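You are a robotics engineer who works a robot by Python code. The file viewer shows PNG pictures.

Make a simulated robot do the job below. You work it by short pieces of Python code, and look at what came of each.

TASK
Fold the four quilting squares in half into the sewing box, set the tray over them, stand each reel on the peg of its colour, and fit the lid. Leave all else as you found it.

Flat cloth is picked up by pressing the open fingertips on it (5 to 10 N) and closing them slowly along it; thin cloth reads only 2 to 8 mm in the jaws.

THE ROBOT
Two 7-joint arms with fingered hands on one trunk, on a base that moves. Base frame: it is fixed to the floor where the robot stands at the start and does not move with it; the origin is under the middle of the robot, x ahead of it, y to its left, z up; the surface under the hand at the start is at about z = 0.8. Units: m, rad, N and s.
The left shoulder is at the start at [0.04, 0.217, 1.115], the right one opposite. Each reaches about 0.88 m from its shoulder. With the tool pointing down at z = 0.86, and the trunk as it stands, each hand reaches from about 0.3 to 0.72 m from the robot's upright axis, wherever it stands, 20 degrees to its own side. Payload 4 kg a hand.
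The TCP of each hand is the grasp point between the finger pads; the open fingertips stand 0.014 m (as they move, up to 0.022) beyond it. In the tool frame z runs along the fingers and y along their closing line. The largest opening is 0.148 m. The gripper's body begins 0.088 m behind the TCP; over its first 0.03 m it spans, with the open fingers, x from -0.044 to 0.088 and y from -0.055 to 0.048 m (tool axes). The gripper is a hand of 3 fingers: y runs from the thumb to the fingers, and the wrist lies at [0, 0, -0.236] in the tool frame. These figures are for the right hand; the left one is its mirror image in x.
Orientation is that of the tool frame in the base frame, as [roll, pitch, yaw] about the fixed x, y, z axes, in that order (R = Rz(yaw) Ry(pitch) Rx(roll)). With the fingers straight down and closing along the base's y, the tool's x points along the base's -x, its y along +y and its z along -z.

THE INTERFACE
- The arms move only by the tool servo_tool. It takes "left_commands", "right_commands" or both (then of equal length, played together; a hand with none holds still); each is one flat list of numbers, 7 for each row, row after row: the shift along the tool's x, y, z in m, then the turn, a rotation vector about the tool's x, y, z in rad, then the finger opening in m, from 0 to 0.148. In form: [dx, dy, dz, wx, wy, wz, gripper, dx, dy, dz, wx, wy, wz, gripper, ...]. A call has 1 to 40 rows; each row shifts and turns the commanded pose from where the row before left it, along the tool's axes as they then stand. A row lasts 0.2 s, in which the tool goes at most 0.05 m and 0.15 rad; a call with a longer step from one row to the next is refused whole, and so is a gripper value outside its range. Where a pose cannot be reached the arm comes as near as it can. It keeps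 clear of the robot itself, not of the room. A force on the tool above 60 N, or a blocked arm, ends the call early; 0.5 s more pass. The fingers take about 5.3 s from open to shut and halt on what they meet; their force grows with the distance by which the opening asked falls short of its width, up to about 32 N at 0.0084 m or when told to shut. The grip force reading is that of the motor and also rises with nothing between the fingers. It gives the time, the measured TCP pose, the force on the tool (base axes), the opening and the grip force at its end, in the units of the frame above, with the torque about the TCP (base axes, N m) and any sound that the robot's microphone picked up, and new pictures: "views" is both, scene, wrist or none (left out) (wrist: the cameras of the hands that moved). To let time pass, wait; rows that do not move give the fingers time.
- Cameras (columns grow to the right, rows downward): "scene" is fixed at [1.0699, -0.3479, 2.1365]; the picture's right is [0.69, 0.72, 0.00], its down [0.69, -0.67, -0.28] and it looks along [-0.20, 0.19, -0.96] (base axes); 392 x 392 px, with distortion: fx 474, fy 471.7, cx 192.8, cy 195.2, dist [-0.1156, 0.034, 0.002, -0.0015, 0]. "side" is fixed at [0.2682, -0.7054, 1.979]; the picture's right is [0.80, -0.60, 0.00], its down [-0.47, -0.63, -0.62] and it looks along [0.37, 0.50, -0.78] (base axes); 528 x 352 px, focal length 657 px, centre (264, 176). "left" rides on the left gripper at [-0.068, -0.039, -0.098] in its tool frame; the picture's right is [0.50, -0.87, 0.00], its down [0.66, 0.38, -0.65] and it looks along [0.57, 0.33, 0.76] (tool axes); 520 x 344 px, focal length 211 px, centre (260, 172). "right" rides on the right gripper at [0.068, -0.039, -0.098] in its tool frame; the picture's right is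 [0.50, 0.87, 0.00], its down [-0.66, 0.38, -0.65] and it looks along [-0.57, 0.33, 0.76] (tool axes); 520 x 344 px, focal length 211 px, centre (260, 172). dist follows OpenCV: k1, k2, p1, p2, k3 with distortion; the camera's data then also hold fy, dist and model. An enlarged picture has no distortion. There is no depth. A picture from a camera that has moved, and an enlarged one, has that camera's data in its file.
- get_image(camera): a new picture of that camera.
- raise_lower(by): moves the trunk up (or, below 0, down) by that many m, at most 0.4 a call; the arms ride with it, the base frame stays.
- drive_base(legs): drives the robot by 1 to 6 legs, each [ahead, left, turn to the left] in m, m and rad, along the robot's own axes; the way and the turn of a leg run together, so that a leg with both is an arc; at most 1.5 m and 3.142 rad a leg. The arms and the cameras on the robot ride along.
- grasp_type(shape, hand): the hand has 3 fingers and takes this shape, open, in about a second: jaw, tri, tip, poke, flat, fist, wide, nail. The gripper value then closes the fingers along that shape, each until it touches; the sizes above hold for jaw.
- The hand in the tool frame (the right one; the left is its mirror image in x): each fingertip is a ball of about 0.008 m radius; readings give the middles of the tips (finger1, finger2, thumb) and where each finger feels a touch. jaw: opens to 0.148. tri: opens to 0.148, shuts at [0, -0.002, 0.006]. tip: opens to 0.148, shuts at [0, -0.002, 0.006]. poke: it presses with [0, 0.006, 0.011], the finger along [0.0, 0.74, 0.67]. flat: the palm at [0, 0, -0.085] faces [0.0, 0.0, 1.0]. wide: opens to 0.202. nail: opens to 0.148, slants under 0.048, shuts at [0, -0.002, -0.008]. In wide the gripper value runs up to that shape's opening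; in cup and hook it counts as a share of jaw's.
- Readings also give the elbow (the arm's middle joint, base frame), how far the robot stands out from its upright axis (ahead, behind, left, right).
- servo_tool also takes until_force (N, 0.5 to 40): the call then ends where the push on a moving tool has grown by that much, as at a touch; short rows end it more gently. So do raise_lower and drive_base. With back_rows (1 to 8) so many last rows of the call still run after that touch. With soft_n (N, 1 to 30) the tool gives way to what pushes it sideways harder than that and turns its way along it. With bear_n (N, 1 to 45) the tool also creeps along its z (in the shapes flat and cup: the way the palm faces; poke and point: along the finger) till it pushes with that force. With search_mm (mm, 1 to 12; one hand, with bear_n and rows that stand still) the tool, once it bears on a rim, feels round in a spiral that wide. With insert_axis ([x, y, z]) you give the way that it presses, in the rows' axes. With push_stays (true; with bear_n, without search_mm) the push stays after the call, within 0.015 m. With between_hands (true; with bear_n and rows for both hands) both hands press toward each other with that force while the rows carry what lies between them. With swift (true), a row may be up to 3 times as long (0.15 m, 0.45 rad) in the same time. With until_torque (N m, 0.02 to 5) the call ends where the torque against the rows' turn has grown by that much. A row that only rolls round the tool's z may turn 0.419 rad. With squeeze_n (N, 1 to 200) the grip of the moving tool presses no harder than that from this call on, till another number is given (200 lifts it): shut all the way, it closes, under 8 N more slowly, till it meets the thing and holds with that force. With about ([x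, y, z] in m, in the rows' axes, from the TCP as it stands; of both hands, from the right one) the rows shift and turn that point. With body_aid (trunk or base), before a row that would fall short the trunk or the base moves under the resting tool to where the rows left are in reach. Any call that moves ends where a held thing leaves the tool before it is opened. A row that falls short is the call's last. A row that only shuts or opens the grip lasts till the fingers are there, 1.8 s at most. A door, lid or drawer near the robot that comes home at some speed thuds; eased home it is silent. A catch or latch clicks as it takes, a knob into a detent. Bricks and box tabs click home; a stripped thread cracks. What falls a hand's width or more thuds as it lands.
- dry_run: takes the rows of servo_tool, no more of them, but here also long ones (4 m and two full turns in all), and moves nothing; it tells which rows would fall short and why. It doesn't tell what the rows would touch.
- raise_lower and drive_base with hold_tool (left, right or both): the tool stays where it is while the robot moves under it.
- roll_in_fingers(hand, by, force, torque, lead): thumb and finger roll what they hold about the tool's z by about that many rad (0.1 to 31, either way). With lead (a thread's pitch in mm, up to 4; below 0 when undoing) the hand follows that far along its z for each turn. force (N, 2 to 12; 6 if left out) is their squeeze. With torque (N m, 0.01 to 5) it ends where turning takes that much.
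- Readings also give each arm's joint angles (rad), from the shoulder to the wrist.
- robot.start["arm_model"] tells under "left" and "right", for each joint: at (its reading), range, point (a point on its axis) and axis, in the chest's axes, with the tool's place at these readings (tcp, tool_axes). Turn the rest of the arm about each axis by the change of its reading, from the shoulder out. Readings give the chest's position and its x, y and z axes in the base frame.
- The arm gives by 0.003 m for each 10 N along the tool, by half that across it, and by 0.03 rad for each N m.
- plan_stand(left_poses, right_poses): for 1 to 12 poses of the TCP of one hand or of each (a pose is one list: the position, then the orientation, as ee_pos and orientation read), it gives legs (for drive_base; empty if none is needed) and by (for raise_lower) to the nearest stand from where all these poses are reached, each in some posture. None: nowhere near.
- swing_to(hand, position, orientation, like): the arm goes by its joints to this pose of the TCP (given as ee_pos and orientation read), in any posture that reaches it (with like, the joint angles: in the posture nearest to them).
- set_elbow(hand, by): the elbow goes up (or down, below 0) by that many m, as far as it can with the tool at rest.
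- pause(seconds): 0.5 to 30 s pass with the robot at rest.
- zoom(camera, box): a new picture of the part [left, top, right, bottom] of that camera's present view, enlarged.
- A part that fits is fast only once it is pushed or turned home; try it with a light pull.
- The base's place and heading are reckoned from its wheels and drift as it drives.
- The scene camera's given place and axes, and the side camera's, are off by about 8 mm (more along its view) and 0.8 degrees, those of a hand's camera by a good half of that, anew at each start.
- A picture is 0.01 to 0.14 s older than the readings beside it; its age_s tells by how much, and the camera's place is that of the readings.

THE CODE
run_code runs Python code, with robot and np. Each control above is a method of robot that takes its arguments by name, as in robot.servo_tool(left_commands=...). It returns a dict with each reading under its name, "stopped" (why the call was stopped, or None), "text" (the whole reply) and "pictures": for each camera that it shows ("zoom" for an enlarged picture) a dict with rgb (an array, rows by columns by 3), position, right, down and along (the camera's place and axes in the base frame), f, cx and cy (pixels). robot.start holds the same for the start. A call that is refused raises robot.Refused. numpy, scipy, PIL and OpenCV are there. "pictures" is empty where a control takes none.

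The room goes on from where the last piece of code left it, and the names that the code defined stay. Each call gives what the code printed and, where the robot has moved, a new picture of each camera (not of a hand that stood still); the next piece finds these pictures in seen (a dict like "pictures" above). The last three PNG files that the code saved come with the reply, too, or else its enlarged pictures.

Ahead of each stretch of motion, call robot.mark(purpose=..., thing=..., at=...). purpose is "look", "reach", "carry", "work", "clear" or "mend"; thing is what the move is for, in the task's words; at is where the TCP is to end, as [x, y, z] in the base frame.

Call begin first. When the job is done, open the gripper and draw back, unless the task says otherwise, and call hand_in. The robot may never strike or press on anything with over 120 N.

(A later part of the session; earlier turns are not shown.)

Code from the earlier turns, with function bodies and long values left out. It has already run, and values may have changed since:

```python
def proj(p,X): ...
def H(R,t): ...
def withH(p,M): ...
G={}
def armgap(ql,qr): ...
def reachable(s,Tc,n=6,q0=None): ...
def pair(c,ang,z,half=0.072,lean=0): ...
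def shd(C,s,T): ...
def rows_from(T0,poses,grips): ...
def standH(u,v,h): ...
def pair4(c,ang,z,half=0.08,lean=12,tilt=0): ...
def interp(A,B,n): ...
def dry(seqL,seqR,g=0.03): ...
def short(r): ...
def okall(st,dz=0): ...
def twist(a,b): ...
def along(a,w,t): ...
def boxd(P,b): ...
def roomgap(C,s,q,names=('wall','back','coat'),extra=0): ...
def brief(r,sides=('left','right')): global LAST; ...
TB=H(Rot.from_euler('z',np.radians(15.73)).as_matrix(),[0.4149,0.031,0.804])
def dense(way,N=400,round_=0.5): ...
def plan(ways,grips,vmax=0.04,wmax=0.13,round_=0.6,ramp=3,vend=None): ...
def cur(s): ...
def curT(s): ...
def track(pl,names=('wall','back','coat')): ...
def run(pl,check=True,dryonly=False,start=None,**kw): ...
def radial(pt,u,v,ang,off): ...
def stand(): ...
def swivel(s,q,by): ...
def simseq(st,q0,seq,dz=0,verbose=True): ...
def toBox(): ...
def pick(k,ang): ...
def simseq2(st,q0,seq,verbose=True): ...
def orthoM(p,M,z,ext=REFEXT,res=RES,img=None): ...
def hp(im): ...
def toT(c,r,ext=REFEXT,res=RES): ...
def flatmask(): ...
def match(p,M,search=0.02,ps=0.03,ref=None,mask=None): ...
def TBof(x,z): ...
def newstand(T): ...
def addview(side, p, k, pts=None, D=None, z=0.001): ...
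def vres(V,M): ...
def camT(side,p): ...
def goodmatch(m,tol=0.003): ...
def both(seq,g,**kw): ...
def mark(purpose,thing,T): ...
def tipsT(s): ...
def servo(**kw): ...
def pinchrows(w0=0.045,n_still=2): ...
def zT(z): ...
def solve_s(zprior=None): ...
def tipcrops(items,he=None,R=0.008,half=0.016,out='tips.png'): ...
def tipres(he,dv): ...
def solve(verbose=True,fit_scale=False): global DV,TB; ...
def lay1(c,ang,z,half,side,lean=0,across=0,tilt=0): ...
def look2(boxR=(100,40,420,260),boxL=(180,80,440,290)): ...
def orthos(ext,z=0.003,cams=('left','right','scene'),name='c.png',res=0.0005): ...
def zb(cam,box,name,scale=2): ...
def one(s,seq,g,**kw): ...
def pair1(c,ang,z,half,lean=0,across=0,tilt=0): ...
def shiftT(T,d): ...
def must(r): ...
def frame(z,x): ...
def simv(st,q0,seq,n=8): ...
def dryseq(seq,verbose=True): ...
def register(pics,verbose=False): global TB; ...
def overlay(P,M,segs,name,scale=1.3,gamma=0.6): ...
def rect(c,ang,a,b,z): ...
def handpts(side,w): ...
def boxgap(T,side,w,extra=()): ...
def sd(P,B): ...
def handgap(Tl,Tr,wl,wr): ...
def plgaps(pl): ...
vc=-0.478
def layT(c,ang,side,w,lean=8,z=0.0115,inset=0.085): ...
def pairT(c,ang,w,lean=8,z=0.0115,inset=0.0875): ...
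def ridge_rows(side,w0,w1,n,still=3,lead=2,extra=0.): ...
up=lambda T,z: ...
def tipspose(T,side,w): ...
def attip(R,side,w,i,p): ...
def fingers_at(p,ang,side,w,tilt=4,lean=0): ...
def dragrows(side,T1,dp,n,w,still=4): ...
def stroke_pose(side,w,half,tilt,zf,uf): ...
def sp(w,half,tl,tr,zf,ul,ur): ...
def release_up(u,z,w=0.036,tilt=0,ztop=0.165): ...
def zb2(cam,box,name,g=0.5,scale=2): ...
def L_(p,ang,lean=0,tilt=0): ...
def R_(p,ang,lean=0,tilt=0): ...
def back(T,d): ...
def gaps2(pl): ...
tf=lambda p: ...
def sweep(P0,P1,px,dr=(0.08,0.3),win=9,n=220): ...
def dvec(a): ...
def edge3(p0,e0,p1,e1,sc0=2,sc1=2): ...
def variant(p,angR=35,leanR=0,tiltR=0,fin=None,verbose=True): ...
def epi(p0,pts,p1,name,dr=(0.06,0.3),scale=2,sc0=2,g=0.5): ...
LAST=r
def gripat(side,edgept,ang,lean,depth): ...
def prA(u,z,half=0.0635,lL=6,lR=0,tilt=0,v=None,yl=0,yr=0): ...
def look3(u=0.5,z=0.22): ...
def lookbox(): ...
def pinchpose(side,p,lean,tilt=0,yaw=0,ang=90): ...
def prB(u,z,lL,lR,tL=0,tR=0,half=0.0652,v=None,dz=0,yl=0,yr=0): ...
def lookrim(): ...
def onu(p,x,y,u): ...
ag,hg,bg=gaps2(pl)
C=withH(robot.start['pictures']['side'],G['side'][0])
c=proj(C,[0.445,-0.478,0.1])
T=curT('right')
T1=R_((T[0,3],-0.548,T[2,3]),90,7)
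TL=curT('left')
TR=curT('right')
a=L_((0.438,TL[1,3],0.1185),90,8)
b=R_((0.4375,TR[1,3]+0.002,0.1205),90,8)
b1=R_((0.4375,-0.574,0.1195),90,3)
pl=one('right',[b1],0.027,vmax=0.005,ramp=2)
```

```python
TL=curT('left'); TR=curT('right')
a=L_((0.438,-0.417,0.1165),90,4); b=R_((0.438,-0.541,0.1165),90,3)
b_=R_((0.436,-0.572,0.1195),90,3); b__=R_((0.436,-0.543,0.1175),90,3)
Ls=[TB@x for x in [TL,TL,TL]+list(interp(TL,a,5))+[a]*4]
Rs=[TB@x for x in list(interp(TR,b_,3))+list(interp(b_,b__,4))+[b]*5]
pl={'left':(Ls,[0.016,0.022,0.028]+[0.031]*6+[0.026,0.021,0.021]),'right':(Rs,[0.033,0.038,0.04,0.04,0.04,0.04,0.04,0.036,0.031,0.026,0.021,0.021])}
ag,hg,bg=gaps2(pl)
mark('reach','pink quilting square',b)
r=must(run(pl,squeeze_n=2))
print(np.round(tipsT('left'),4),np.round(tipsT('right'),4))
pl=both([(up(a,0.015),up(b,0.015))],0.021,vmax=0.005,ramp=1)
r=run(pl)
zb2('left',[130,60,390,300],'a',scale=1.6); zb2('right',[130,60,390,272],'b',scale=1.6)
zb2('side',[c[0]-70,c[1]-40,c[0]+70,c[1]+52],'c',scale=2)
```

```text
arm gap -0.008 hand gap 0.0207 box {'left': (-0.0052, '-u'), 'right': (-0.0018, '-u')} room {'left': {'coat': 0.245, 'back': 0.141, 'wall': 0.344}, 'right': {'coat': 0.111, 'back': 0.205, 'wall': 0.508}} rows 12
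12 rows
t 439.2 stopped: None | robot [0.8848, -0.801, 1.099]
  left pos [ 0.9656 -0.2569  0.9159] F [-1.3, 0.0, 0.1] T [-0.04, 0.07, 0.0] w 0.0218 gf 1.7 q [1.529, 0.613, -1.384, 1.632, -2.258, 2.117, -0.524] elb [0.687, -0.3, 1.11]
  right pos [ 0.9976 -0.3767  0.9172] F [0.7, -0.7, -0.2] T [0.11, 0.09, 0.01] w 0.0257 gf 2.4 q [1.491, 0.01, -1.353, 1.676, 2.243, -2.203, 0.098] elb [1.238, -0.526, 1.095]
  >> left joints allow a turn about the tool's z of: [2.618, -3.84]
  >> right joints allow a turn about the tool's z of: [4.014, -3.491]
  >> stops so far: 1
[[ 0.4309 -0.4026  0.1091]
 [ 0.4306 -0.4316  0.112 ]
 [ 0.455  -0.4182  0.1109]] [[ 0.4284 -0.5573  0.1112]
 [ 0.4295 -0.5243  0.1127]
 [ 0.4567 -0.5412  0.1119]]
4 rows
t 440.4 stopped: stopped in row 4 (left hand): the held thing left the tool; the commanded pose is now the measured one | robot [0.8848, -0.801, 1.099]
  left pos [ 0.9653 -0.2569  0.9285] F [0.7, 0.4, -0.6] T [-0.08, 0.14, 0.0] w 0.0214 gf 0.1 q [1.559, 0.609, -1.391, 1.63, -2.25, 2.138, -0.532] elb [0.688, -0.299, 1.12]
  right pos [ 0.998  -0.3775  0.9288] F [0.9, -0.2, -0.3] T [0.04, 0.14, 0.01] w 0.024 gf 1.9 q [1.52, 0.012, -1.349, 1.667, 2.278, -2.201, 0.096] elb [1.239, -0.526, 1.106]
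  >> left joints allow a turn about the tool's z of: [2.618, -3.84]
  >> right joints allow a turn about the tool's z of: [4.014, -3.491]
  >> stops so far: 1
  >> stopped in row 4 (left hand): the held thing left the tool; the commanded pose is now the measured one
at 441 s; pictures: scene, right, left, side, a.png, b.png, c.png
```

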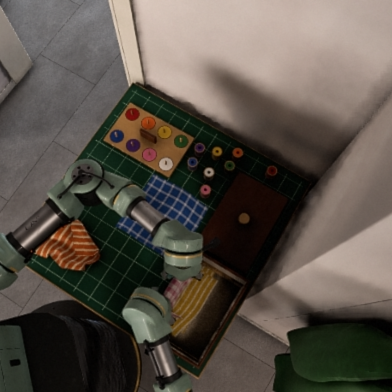

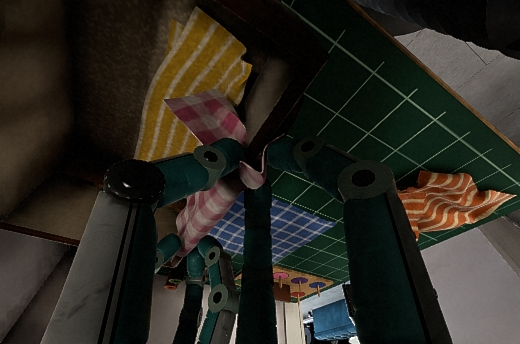

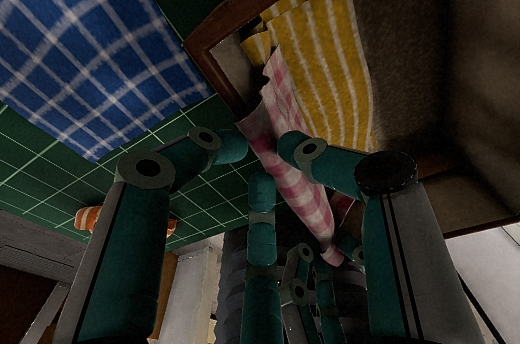

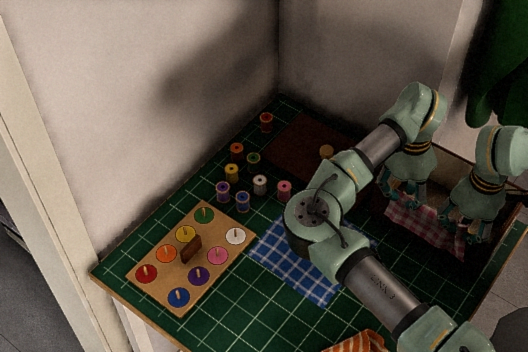

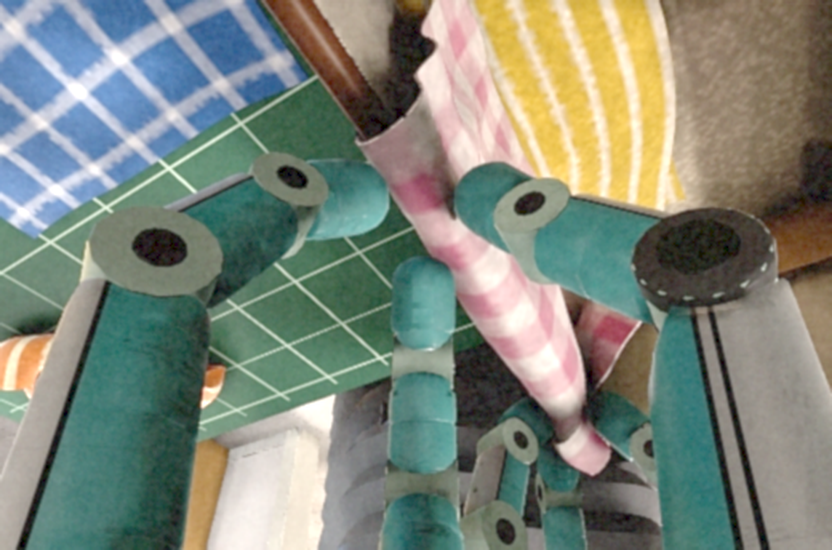

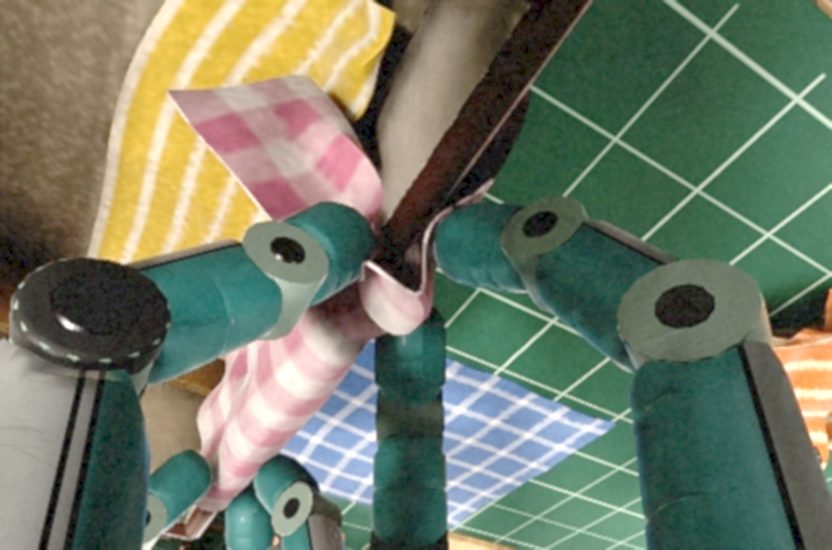

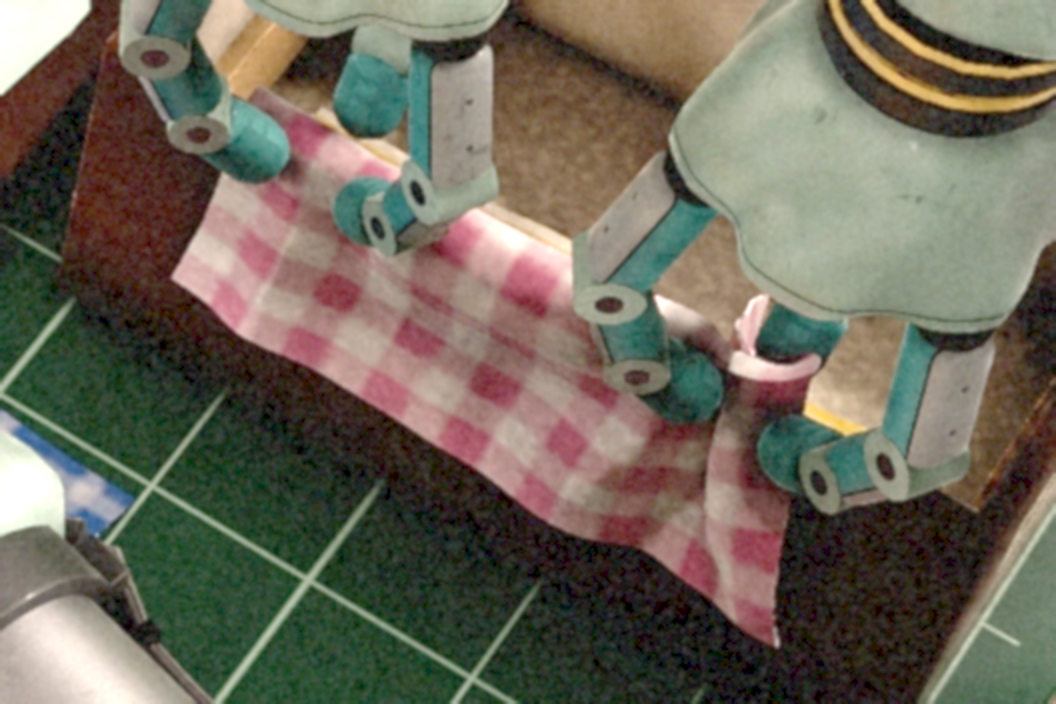

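```python
TL=curT('left'); TR=curT('right')
a=L_((0.438,-0.417,0.115),90,4)
Ls=[TL,*interp(TL,a,3),a,a]+[H(a[:3,:3],a[:3,3]+[du,0,dz]) for du,dz in ((0,0.002),(0.0005,0.006),(0.001,0.011),(0.0015,0.015),(0.002,0.018),(0.002,0.019))]
gl=[0.027,0.029,0.029,0.027,0.0215,0.016,0.0105,0.005,0,0,0,0]
pl={'left':([TB@x for x in Ls],gl)}
mark('reach','pink quilting square',Ls[-1])
r=run(pl,squeeze_n=2)
print(np.round(tipsT('left'),4))
zb2('left',[160,80,360,230],'a',scale=1.6)
zb2('side',[c[0]-70,c[1]-40,c[0]+70,c[1]+52],'c',scale=2)
```

```text
12 rows
t 444.7 stopped: stopped in row 12 (left hand): the held thing left the tool; the commanded pose is now the measured one | robot [0.8848, -0.801, 1.099]
  left pos [ 0.9656 -0.2569  0.9347] F [0.4, -0.3, -0.6] T [0.04, 0.06, 0.0] w 0.0162 gf 0.1 q [1.574, 0.607, -1.396, 1.625, -2.241, 2.143, -0.536] elb [0.689, -0.299, 1.125]
  >> left joints allow a turn about the tool's z of: [2.618, -3.84]
  >> stops so far: 1
  >> stopped in row 12 (left hand): the held thing left the tool; the commanded pose is now the measured one
[[ 0.4312 -0.4045  0.1283]
 [ 0.4315 -0.4313  0.1303]
 [ 0.4543 -0.4177  0.1286]]
at 445 s; pictures: scene, left, side, a.png, c.png
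```

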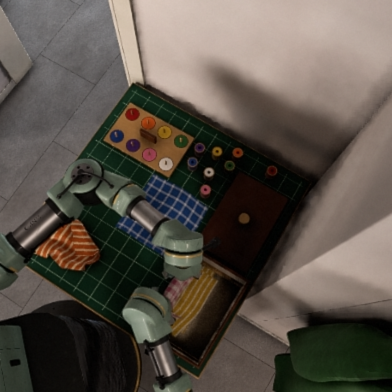

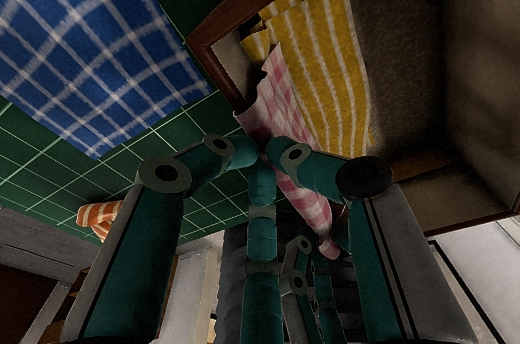

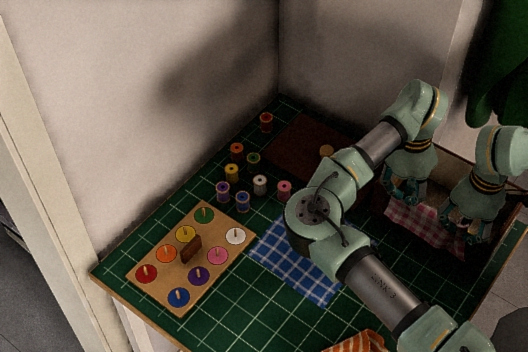

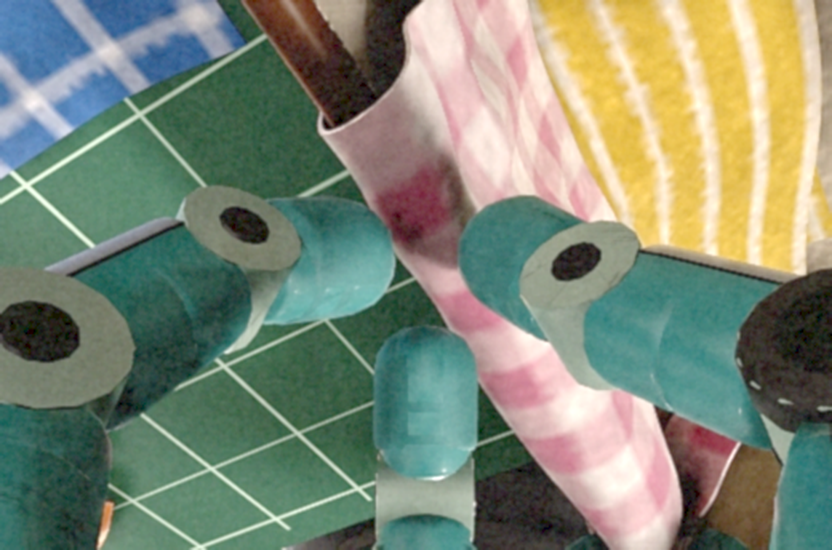

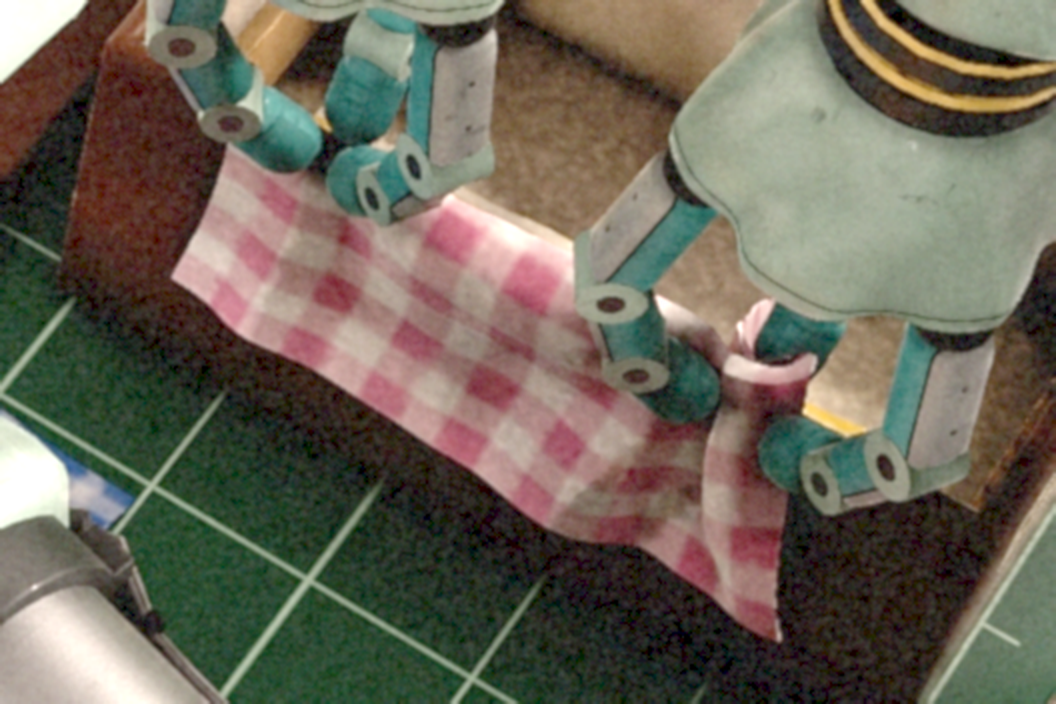

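```python
TL=curT('left')
a=L_((0.4385,-0.417,0.1195),90,4)
Ls=[TL,*interp(TL,a,3),a,a,a]
pl={'left':([TB@x for x in Ls],[0.022,0.027,0.028,0.028,0.024,0.019,0.014])}
r=run(pl,squeeze_n=3)
print(np.round(tipsT('left'),4))
Ls=[H(a[:3,:3],a[:3,3]+[0.00015*k,0,0.0009*k]) for k in range(1,16)]
r=run({'left':([TB@x for x in Ls],[0.0]*len(Ls))})
print(np.round(tipsT('left'),4))
if r['stopped']: r=servo(left_commands=[0,0,0,0,0,0,0.0],squeeze_n=10)
zb2('left',[160,80,360,230],'a',scale=1.6)
zb2('side',[c[0]-70,c[1]-40,c[0]+70,c[1]+52],'c',scale=2)
```

```text
7 rows
t 447.6 stopped: None | robot [0.8848, -0.801, 1.099]
  left pos [ 0.9644 -0.2575  0.92  ] F [0.4, 0.2, 0.1] T [0.0, 0.06, 0.01] w 0.023 gf 3.4 q [1.545, 0.614, -1.398, 1.637, -2.25, 2.119, -0.518] elb [0.687, -0.3, 1.115]
  >> left joints allow a turn about the tool's z of: [2.618, -3.84]
  >> stops so far: 1
[[ 0.4305 -0.4039  0.1138]
 [ 0.4306 -0.4322  0.1167]
 [ 0.4554 -0.4183  0.1141]]
15 rows
t 451.1 stopped: stopped in row 15 (left hand): the held thing left the tool; the commanded pose is now the measured one | robot [0.8848, -0.801, 1.099]
  left pos [ 0.9666 -0.256   0.9334] F [0.8, 0.7, 0.1] T [-0.12, 0.15, -0.01] w 0.0131 gf 0.0 q [1.578, 0.602, -1.407, 1.609, -2.232, 2.142, -0.541] elb [0.691, -0.299, 1.1249]
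  >> left joints allow a turn about the tool's z of: [2.618, -3.84]
  >> stops so far: 1
  >> stopped in row 15 (left hand): the held thing left the tool; the commanded pose is now the measured one
[[ 0.4345 -0.4065  0.127 ]
 [ 0.4347 -0.4279  0.1285]
 [ 0.4537 -0.4169  0.128 ]]
t 452.0 stopped: None | robot [0.8847, -0.801, 1.099]
  left pos [ 0.9659 -0.2556  0.9357] F [-0.5, 1.1, 4.6] T [0.0, 0.14, 0.0] w 0.0 gf 5.1 q [1.583, 0.602, -1.407, 1.609, -2.232, 2.145, -0.543] elb [0.691, -0.299, 1.127]
  >> left_touch: [[-0.0043, 0.0021, 0.0123], -, -]
  >> left joints allow a turn about the tool's z of: [2.618, -3.84]
  >> stops so far: 1
at 452 s; pictures: scene, left, side, a.png, c.png
```

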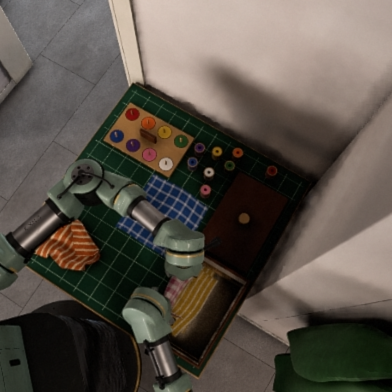

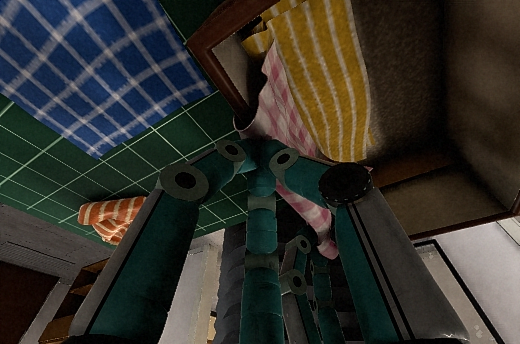

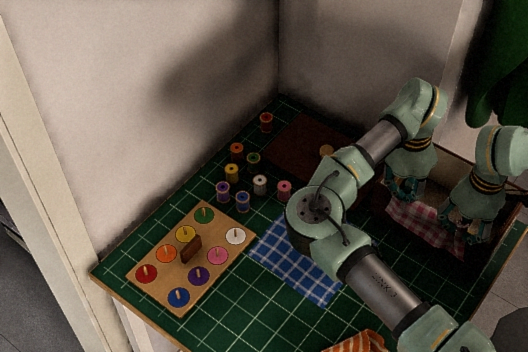

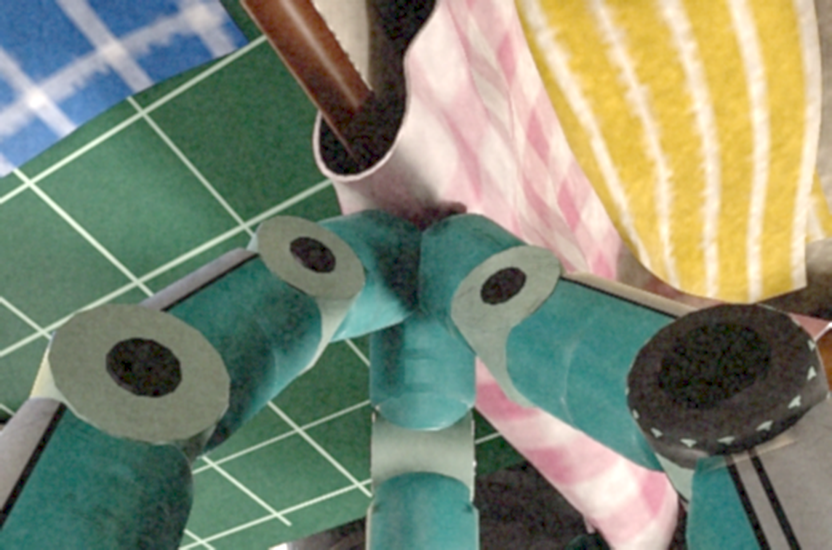

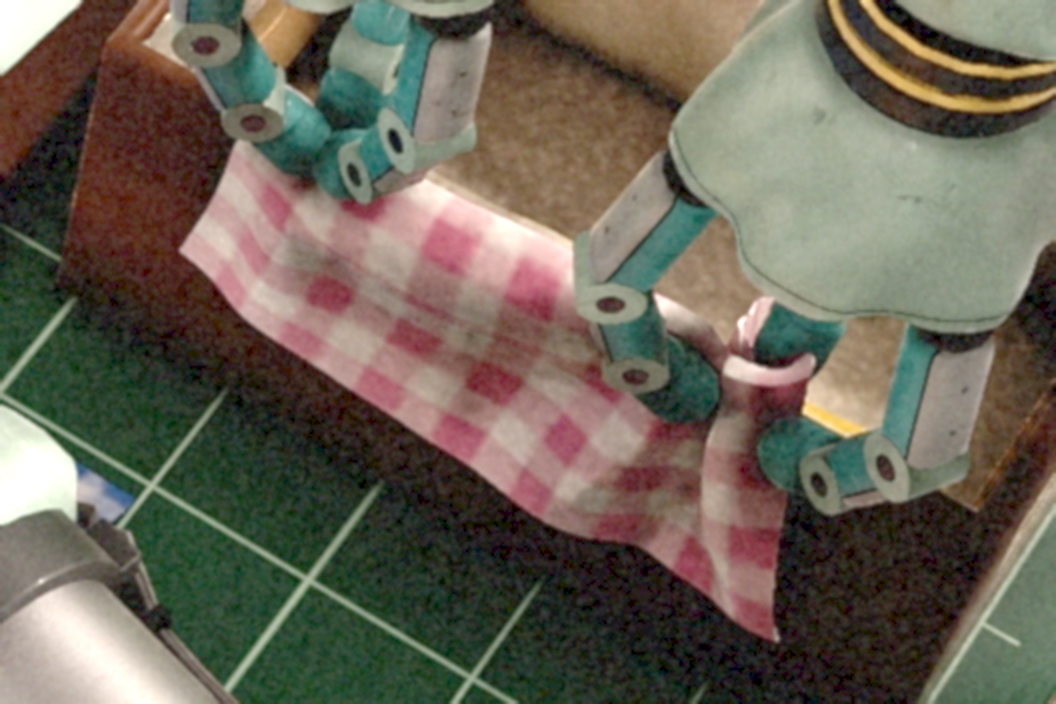

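```python
TL=curT('left')
pl=one('left',[up(TL,0.012)],0.0,vmax=0.004,ramp=1)
mark('carry','pink quilting square',up(TL,0.012))
r=run(pl)
print(np.round(tipsT('left'),4),np.round(tipsT('right'),4),LAST['right_wrist_force'],LAST['right_grip_width'])
zb2('left',[160,80,360,230],'a',scale=1.6)
zb2('side',[c[0]-70,c[1]-46,c[0]+70,c[1]+46],'c',scale=2)
```

```text
4 rows
t 453.8 stopped: None | robot [0.8848, -0.801, 1.099]
  left pos [ 0.9669 -0.2556  0.9456] F [0.5, 1.4, -0.4] T [-0.23, 0.1, -0.02] w 0.0 gf 3.1 q [1.606, 0.599, -1.41, 1.6, -2.22, 2.159, -0.553] elb [0.692, -0.3, 1.134]
  >> left joints allow a turn about the tool's z of: [2.618, -3.84]
  >> stops so far: 1
[[ 0.4366 -0.4102  0.1369]
 [ 0.4369 -0.4233  0.138 ]
 [ 0.4487 -0.4167  0.1381]] [[ 0.4289 -0.5557  0.1238]
 [ 0.4302 -0.5265  0.1234]
 [ 0.4548 -0.5417  0.1233]] [1.1, -0.2, -0.3] 0.0205
at 454 s; pictures: scene, left, side, a.png, c.png
```

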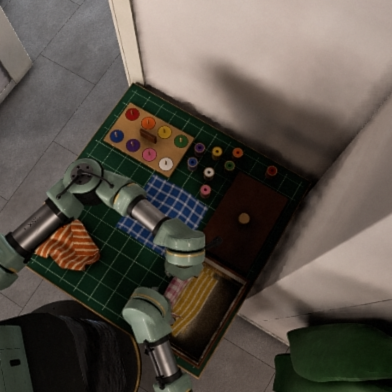

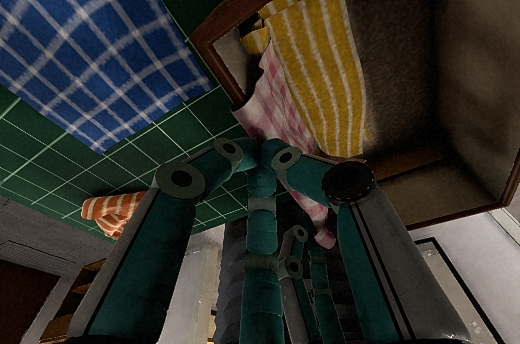

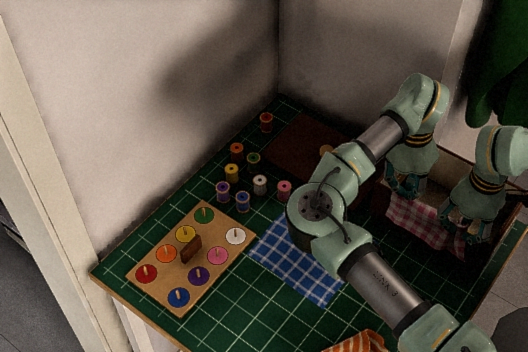

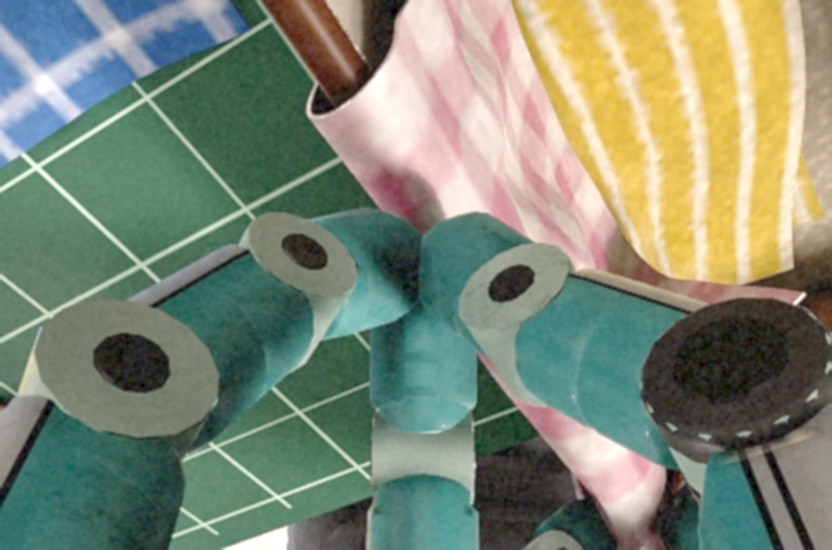

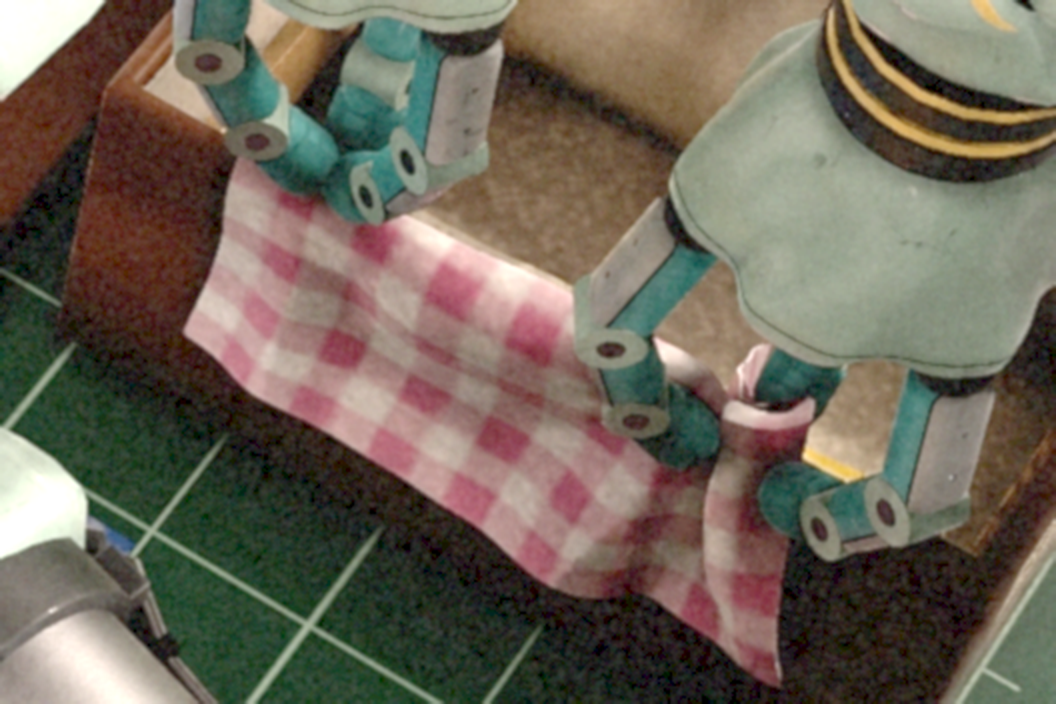

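```python
TL=curT('left'); TR=curT('right')
a=L_((0.4382,-0.417,0.103),90,4)
Ls=[TL,TL,*interp(TL,up(a,0.027),2),*interp(up(a,0.027),a,3),a,a,a,a]
pl={'left':([TB@x for x in Ls],[0.012,0.02,0.027,0.032,0.034,0.034,0.034,0.029,0.024,0.019,0.019])}
mark('reach','pink quilting square',a)
r=must(run(pl,squeeze_n=8) if False else run(pl,squeeze_n=3))
if LAST['left_gripper_force']<1: r=servo(left_commands=[0,0,0,0,0,0,0.019]*3)
print(np.round(tipsT('left'),4))
Ls=[H(a[:3,:3],a[:3,3]+[0,0,z]) for z in (0.003,0.007,0.012,0.017,0.021,0.024,0.026,0.0275,0.0285)]
r=run({'left':([TB@x for x in Ls],[0.019]*4+[0.016,0.013,0.013,0.013,0.013])})
print(np.round(tipsT('left'),4))
zb2('left',[160,80,360,230],'a',scale=1.6)
zb2('side',[c[0]-70,c[1]-46,c[0]+70,c[1]+46],'c',scale=2)
```

```text
11 rows
t 458.3 stopped: None | robot [0.8848, -0.801, 1.099]
  left pos [ 0.9638 -0.2577  0.9031] F [0.4, 0.2, 0.3] T [-0.01, 0.08, 0.01] w 0.0224 gf 3.2 q [1.517, 0.618, -1.407, 1.642, -2.25, 2.08, -0.501] elb [0.685, -0.3, 1.106]
  >> left joints allow a turn about the tool's z of: [2.618, -3.84]
  >> stops so far: 1
[[ 0.43   -0.4033  0.097 ]
 [ 0.4299 -0.4309  0.0981]
 [ 0.4563 -0.4182  0.0976]]
9 rows
t 460.7 stopped: None | robot [0.8848, -0.801, 1.099]
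  left pos [ 0.9644 -0.2562  0.9323] F [0.3, 0.1, -0.8] T [-0.02, 0.05, 0.01] w 0.0152 gf 3.1 q [1.58, 0.613, -1.414, 1.623, -2.222, 2.124, -0.529] elb [0.687, -0.3, 1.126]
  >> left joints allow a turn about the tool's z of: [2.618, -3.84]
  >> stops so far: 1
[[ 0.4331 -0.4066  0.1271]
 [ 0.432  -0.4257  0.1284]
 [ 0.4524 -0.4166  0.1276]]
at 461 s; pictures: scene, left, side, a.png, c.png
```

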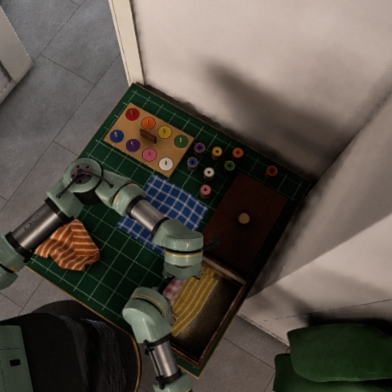

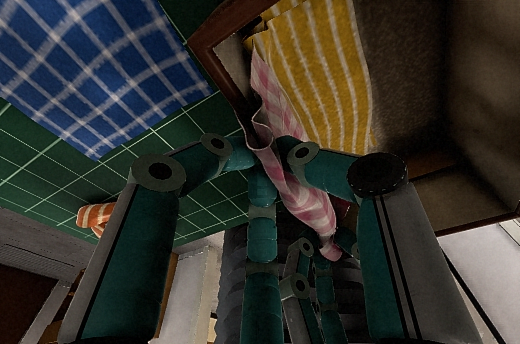

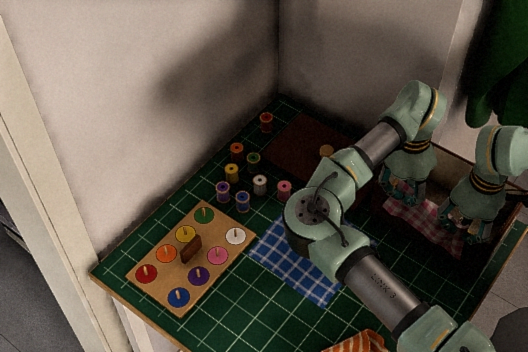

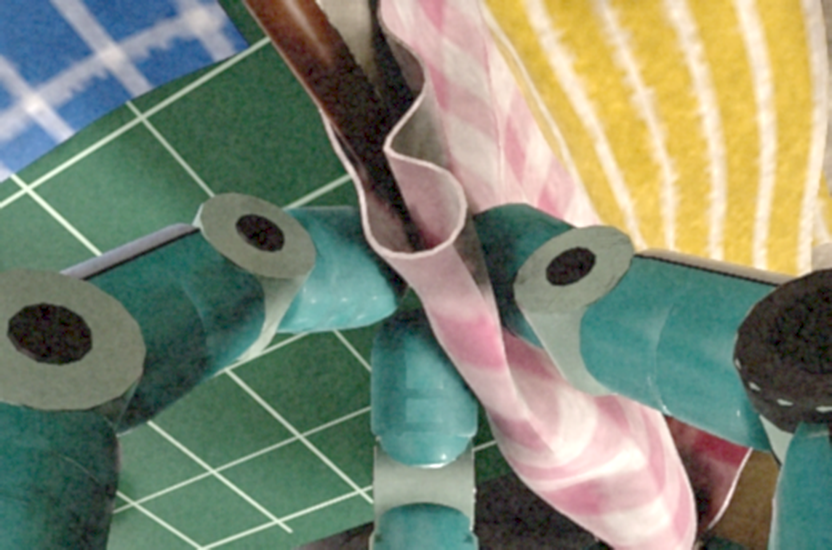

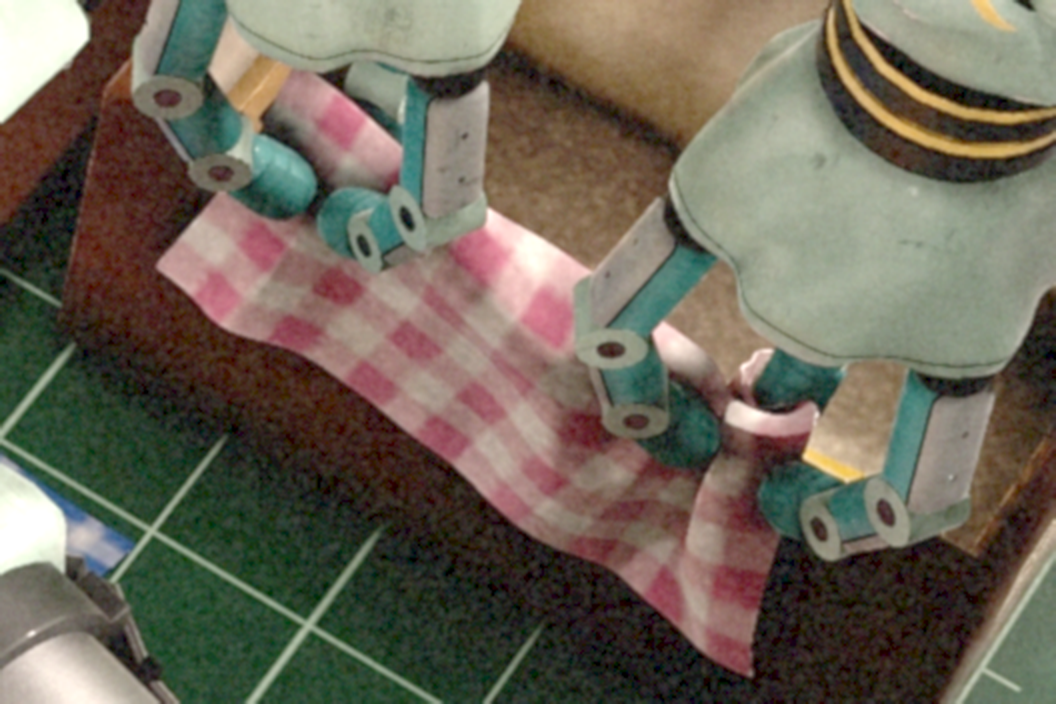

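```python
TL=curT('left'); TR=curT('right')
Ls=[H(TL[:3,:3],TL[:3,3]+[min(0.0005*k,0.002),0,z]) for k,z in enumerate((0.001,0.002,0.003,0.004,0.005,0.006,0.007,0.007))]
Rs=[H(TR[:3,:3],TR[:3,3]+[min(0.0005*k,0.002),0,z]) for k,z in enumerate((0.002,0.004,0.006,0.008,0.010,0.012,0.014,0.015))]
mark('carry','pink quilting square',Ls[-1])
r=run({'left':([TB@x for x in Ls],[0.0]*8),'right':([TB@x for x in Rs],[0.0]*8)},squeeze_n=10)
if r['stopped']: r=servo(left_commands=[0,0,0,0,0,0,0.0],right_commands=[0,0,0,0,0,0,0.0])
print(np.round(tipsT('left'),4),np.round(tipsT('right'),4))
zb2('left',[160,60,360,230],'a',scale=1.6); zb2('right',[160,60,360,230],'b',scale=1.6)
zb2('side',[c[0]-70,c[1]-46,c[0]+70,c[1]+46],'c',scale=2)
```

```text
8 rows
t 462.7 stopped: None | robot [0.8848, -0.801, 1.099]
  left pos [ 0.966  -0.2563  0.9393] F [0.0, 0.0, -0.6] T [-0.01, 0.02, 0.0] w 0.011 gf 10.0 q [1.595, 0.607, -1.415, 1.616, -2.215, 2.133, -0.534] elb [0.689, -0.3, 1.131]
  right pos [ 0.9999 -0.3769  0.9438] F [0.3, 0.6, -0.3] T [-0.1, 0.06, 0.02] w 0.0128 gf 10.3 q [1.559, 0.016, -1.346, 1.66, 2.316, -2.201, 0.093] elb [1.24, -0.526, 1.12]
  >> left joints allow a turn about the tool's z of: [2.618, -3.84]
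  >> right joints allow a turn about the tool's z of: [4.014, -3.491]
  >> stops so far: 1
[[ 0.4363 -0.4107  0.1356]
 [ 0.4362 -0.4227  0.1359]
 [ 0.4501 -0.4173  0.1345]] [[ 0.4358 -0.5483  0.1405]
 [ 0.435  -0.5328  0.1398]
 [ 0.4515 -0.5416  0.1381]]
at 463 s; pictures: scene, right, left, side, a.png, b.png, c.png
```

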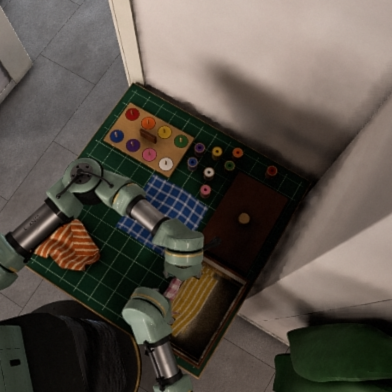

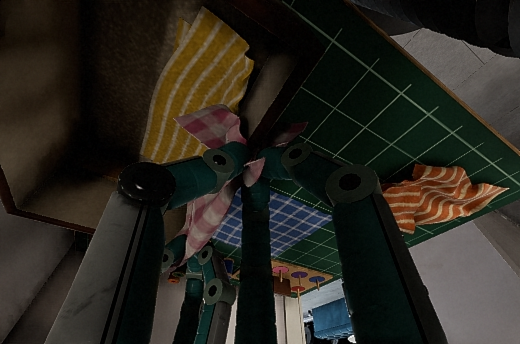

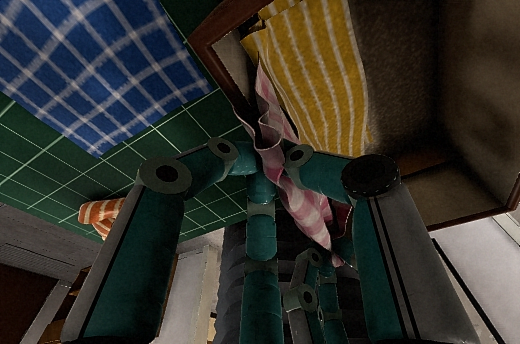

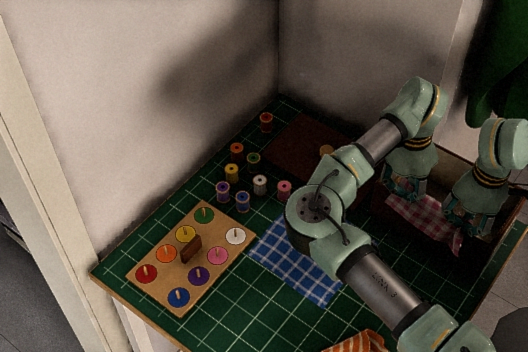

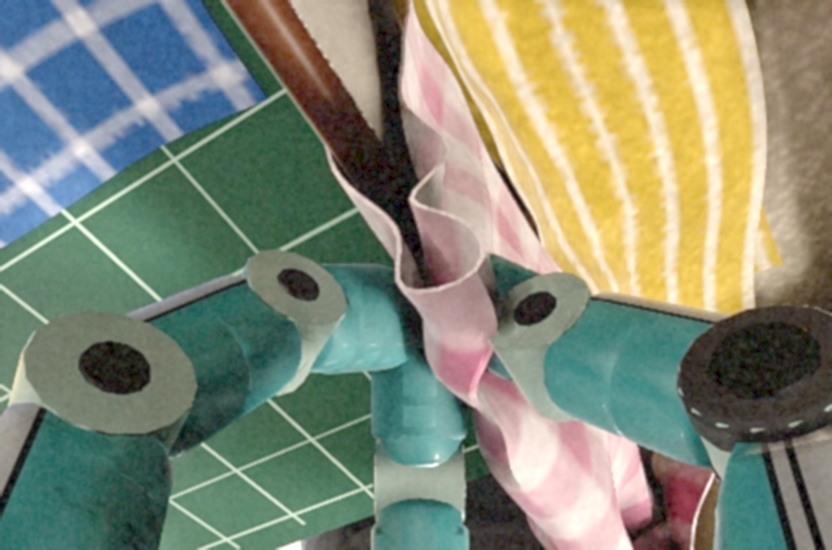

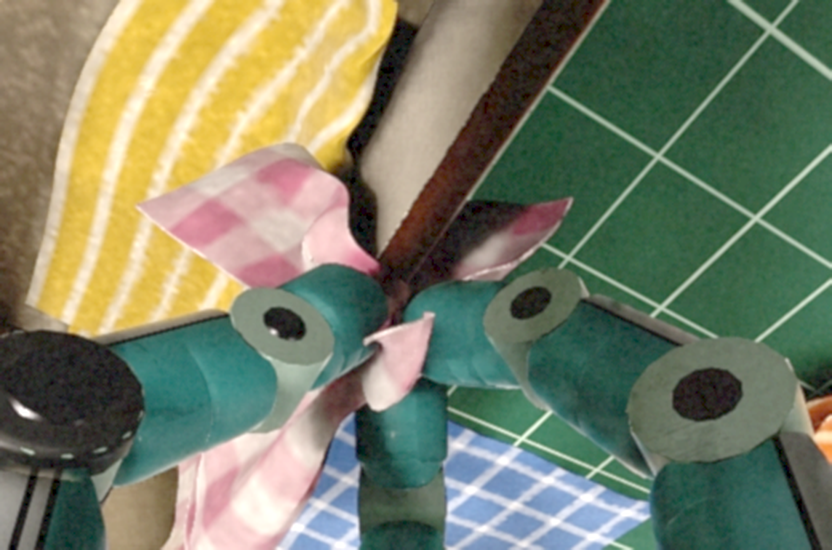

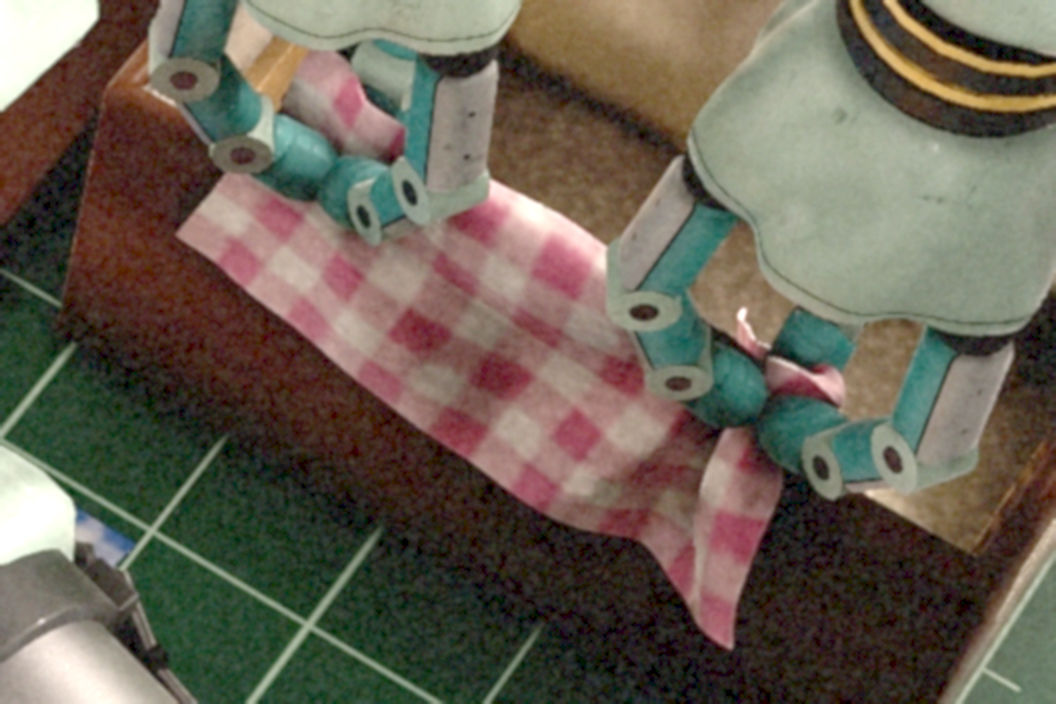

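```python
hf=0.0625
W=[prB(0.4435,0.20,4,3,half=hf,v=vc-0.001,dz=0.01),prB(0.448,0.225,4.5,2.5,half=hf,v=vc-0.001,dz=0.012),prB(0.495,0.222,4.5,2.5,half=hf+0.0005,v=vc-0.001,dz=0.012),prB(0.505,0.165,4,2.5,half=hf+0.001,v=vc-0.001,dz=0.012)]
pl=both(W,0.0,vmax=0.018,wmax=0.08,ramp=3)
ag,hg,bg=gaps2(pl)
mark('carry','pink quilting square',W[-1][0])
r=must(run(pl))
look3(0.5,0.12)
```

```text
arm gap -0.009 hand gap 0.0344 box {'left': (0.0111, '-u'), 'right': (0.0161, '-u')} room {'left': {'coat': 0.178, 'back': 0.076, 'wall': 0.358}, 'right': {'coat': 0.11, 'back': 0.152, 'wall': 0.507}} rows 13
13 rows
t 466.6 stopped: None | robot [0.8848, -0.801, 1.099]
  left pos [ 1.0268 -0.2382  0.9702] F [0.7, 0.4, 0.2] T [-0.09, 0.12, 0.0] w 0.011 gf 9.7 q [1.67, 0.419, -1.445, 1.339, -2.217, 2.173, -0.641] elb [0.757, -0.304, 1.158]
  right pos [ 1.0613 -0.3604  0.983 ] F [0.0, 0.0, 0.6] T [0.0, 0.0, 0.03] w 0.013 gf 10.2 q [1.616, 0.117, -1.299, 1.588, 2.414, -2.278, -0.017] elb [1.2731, -0.544, 1.144]
  >> left joints allow a turn about the tool's z of: [2.443, -4.014]
  >> right joints allow a turn about the tool's z of: [4.014, -3.316]
  >> stops so far: 1
at 467 s; pictures: scene, right, left, side, c.png, a.png, b.png
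```

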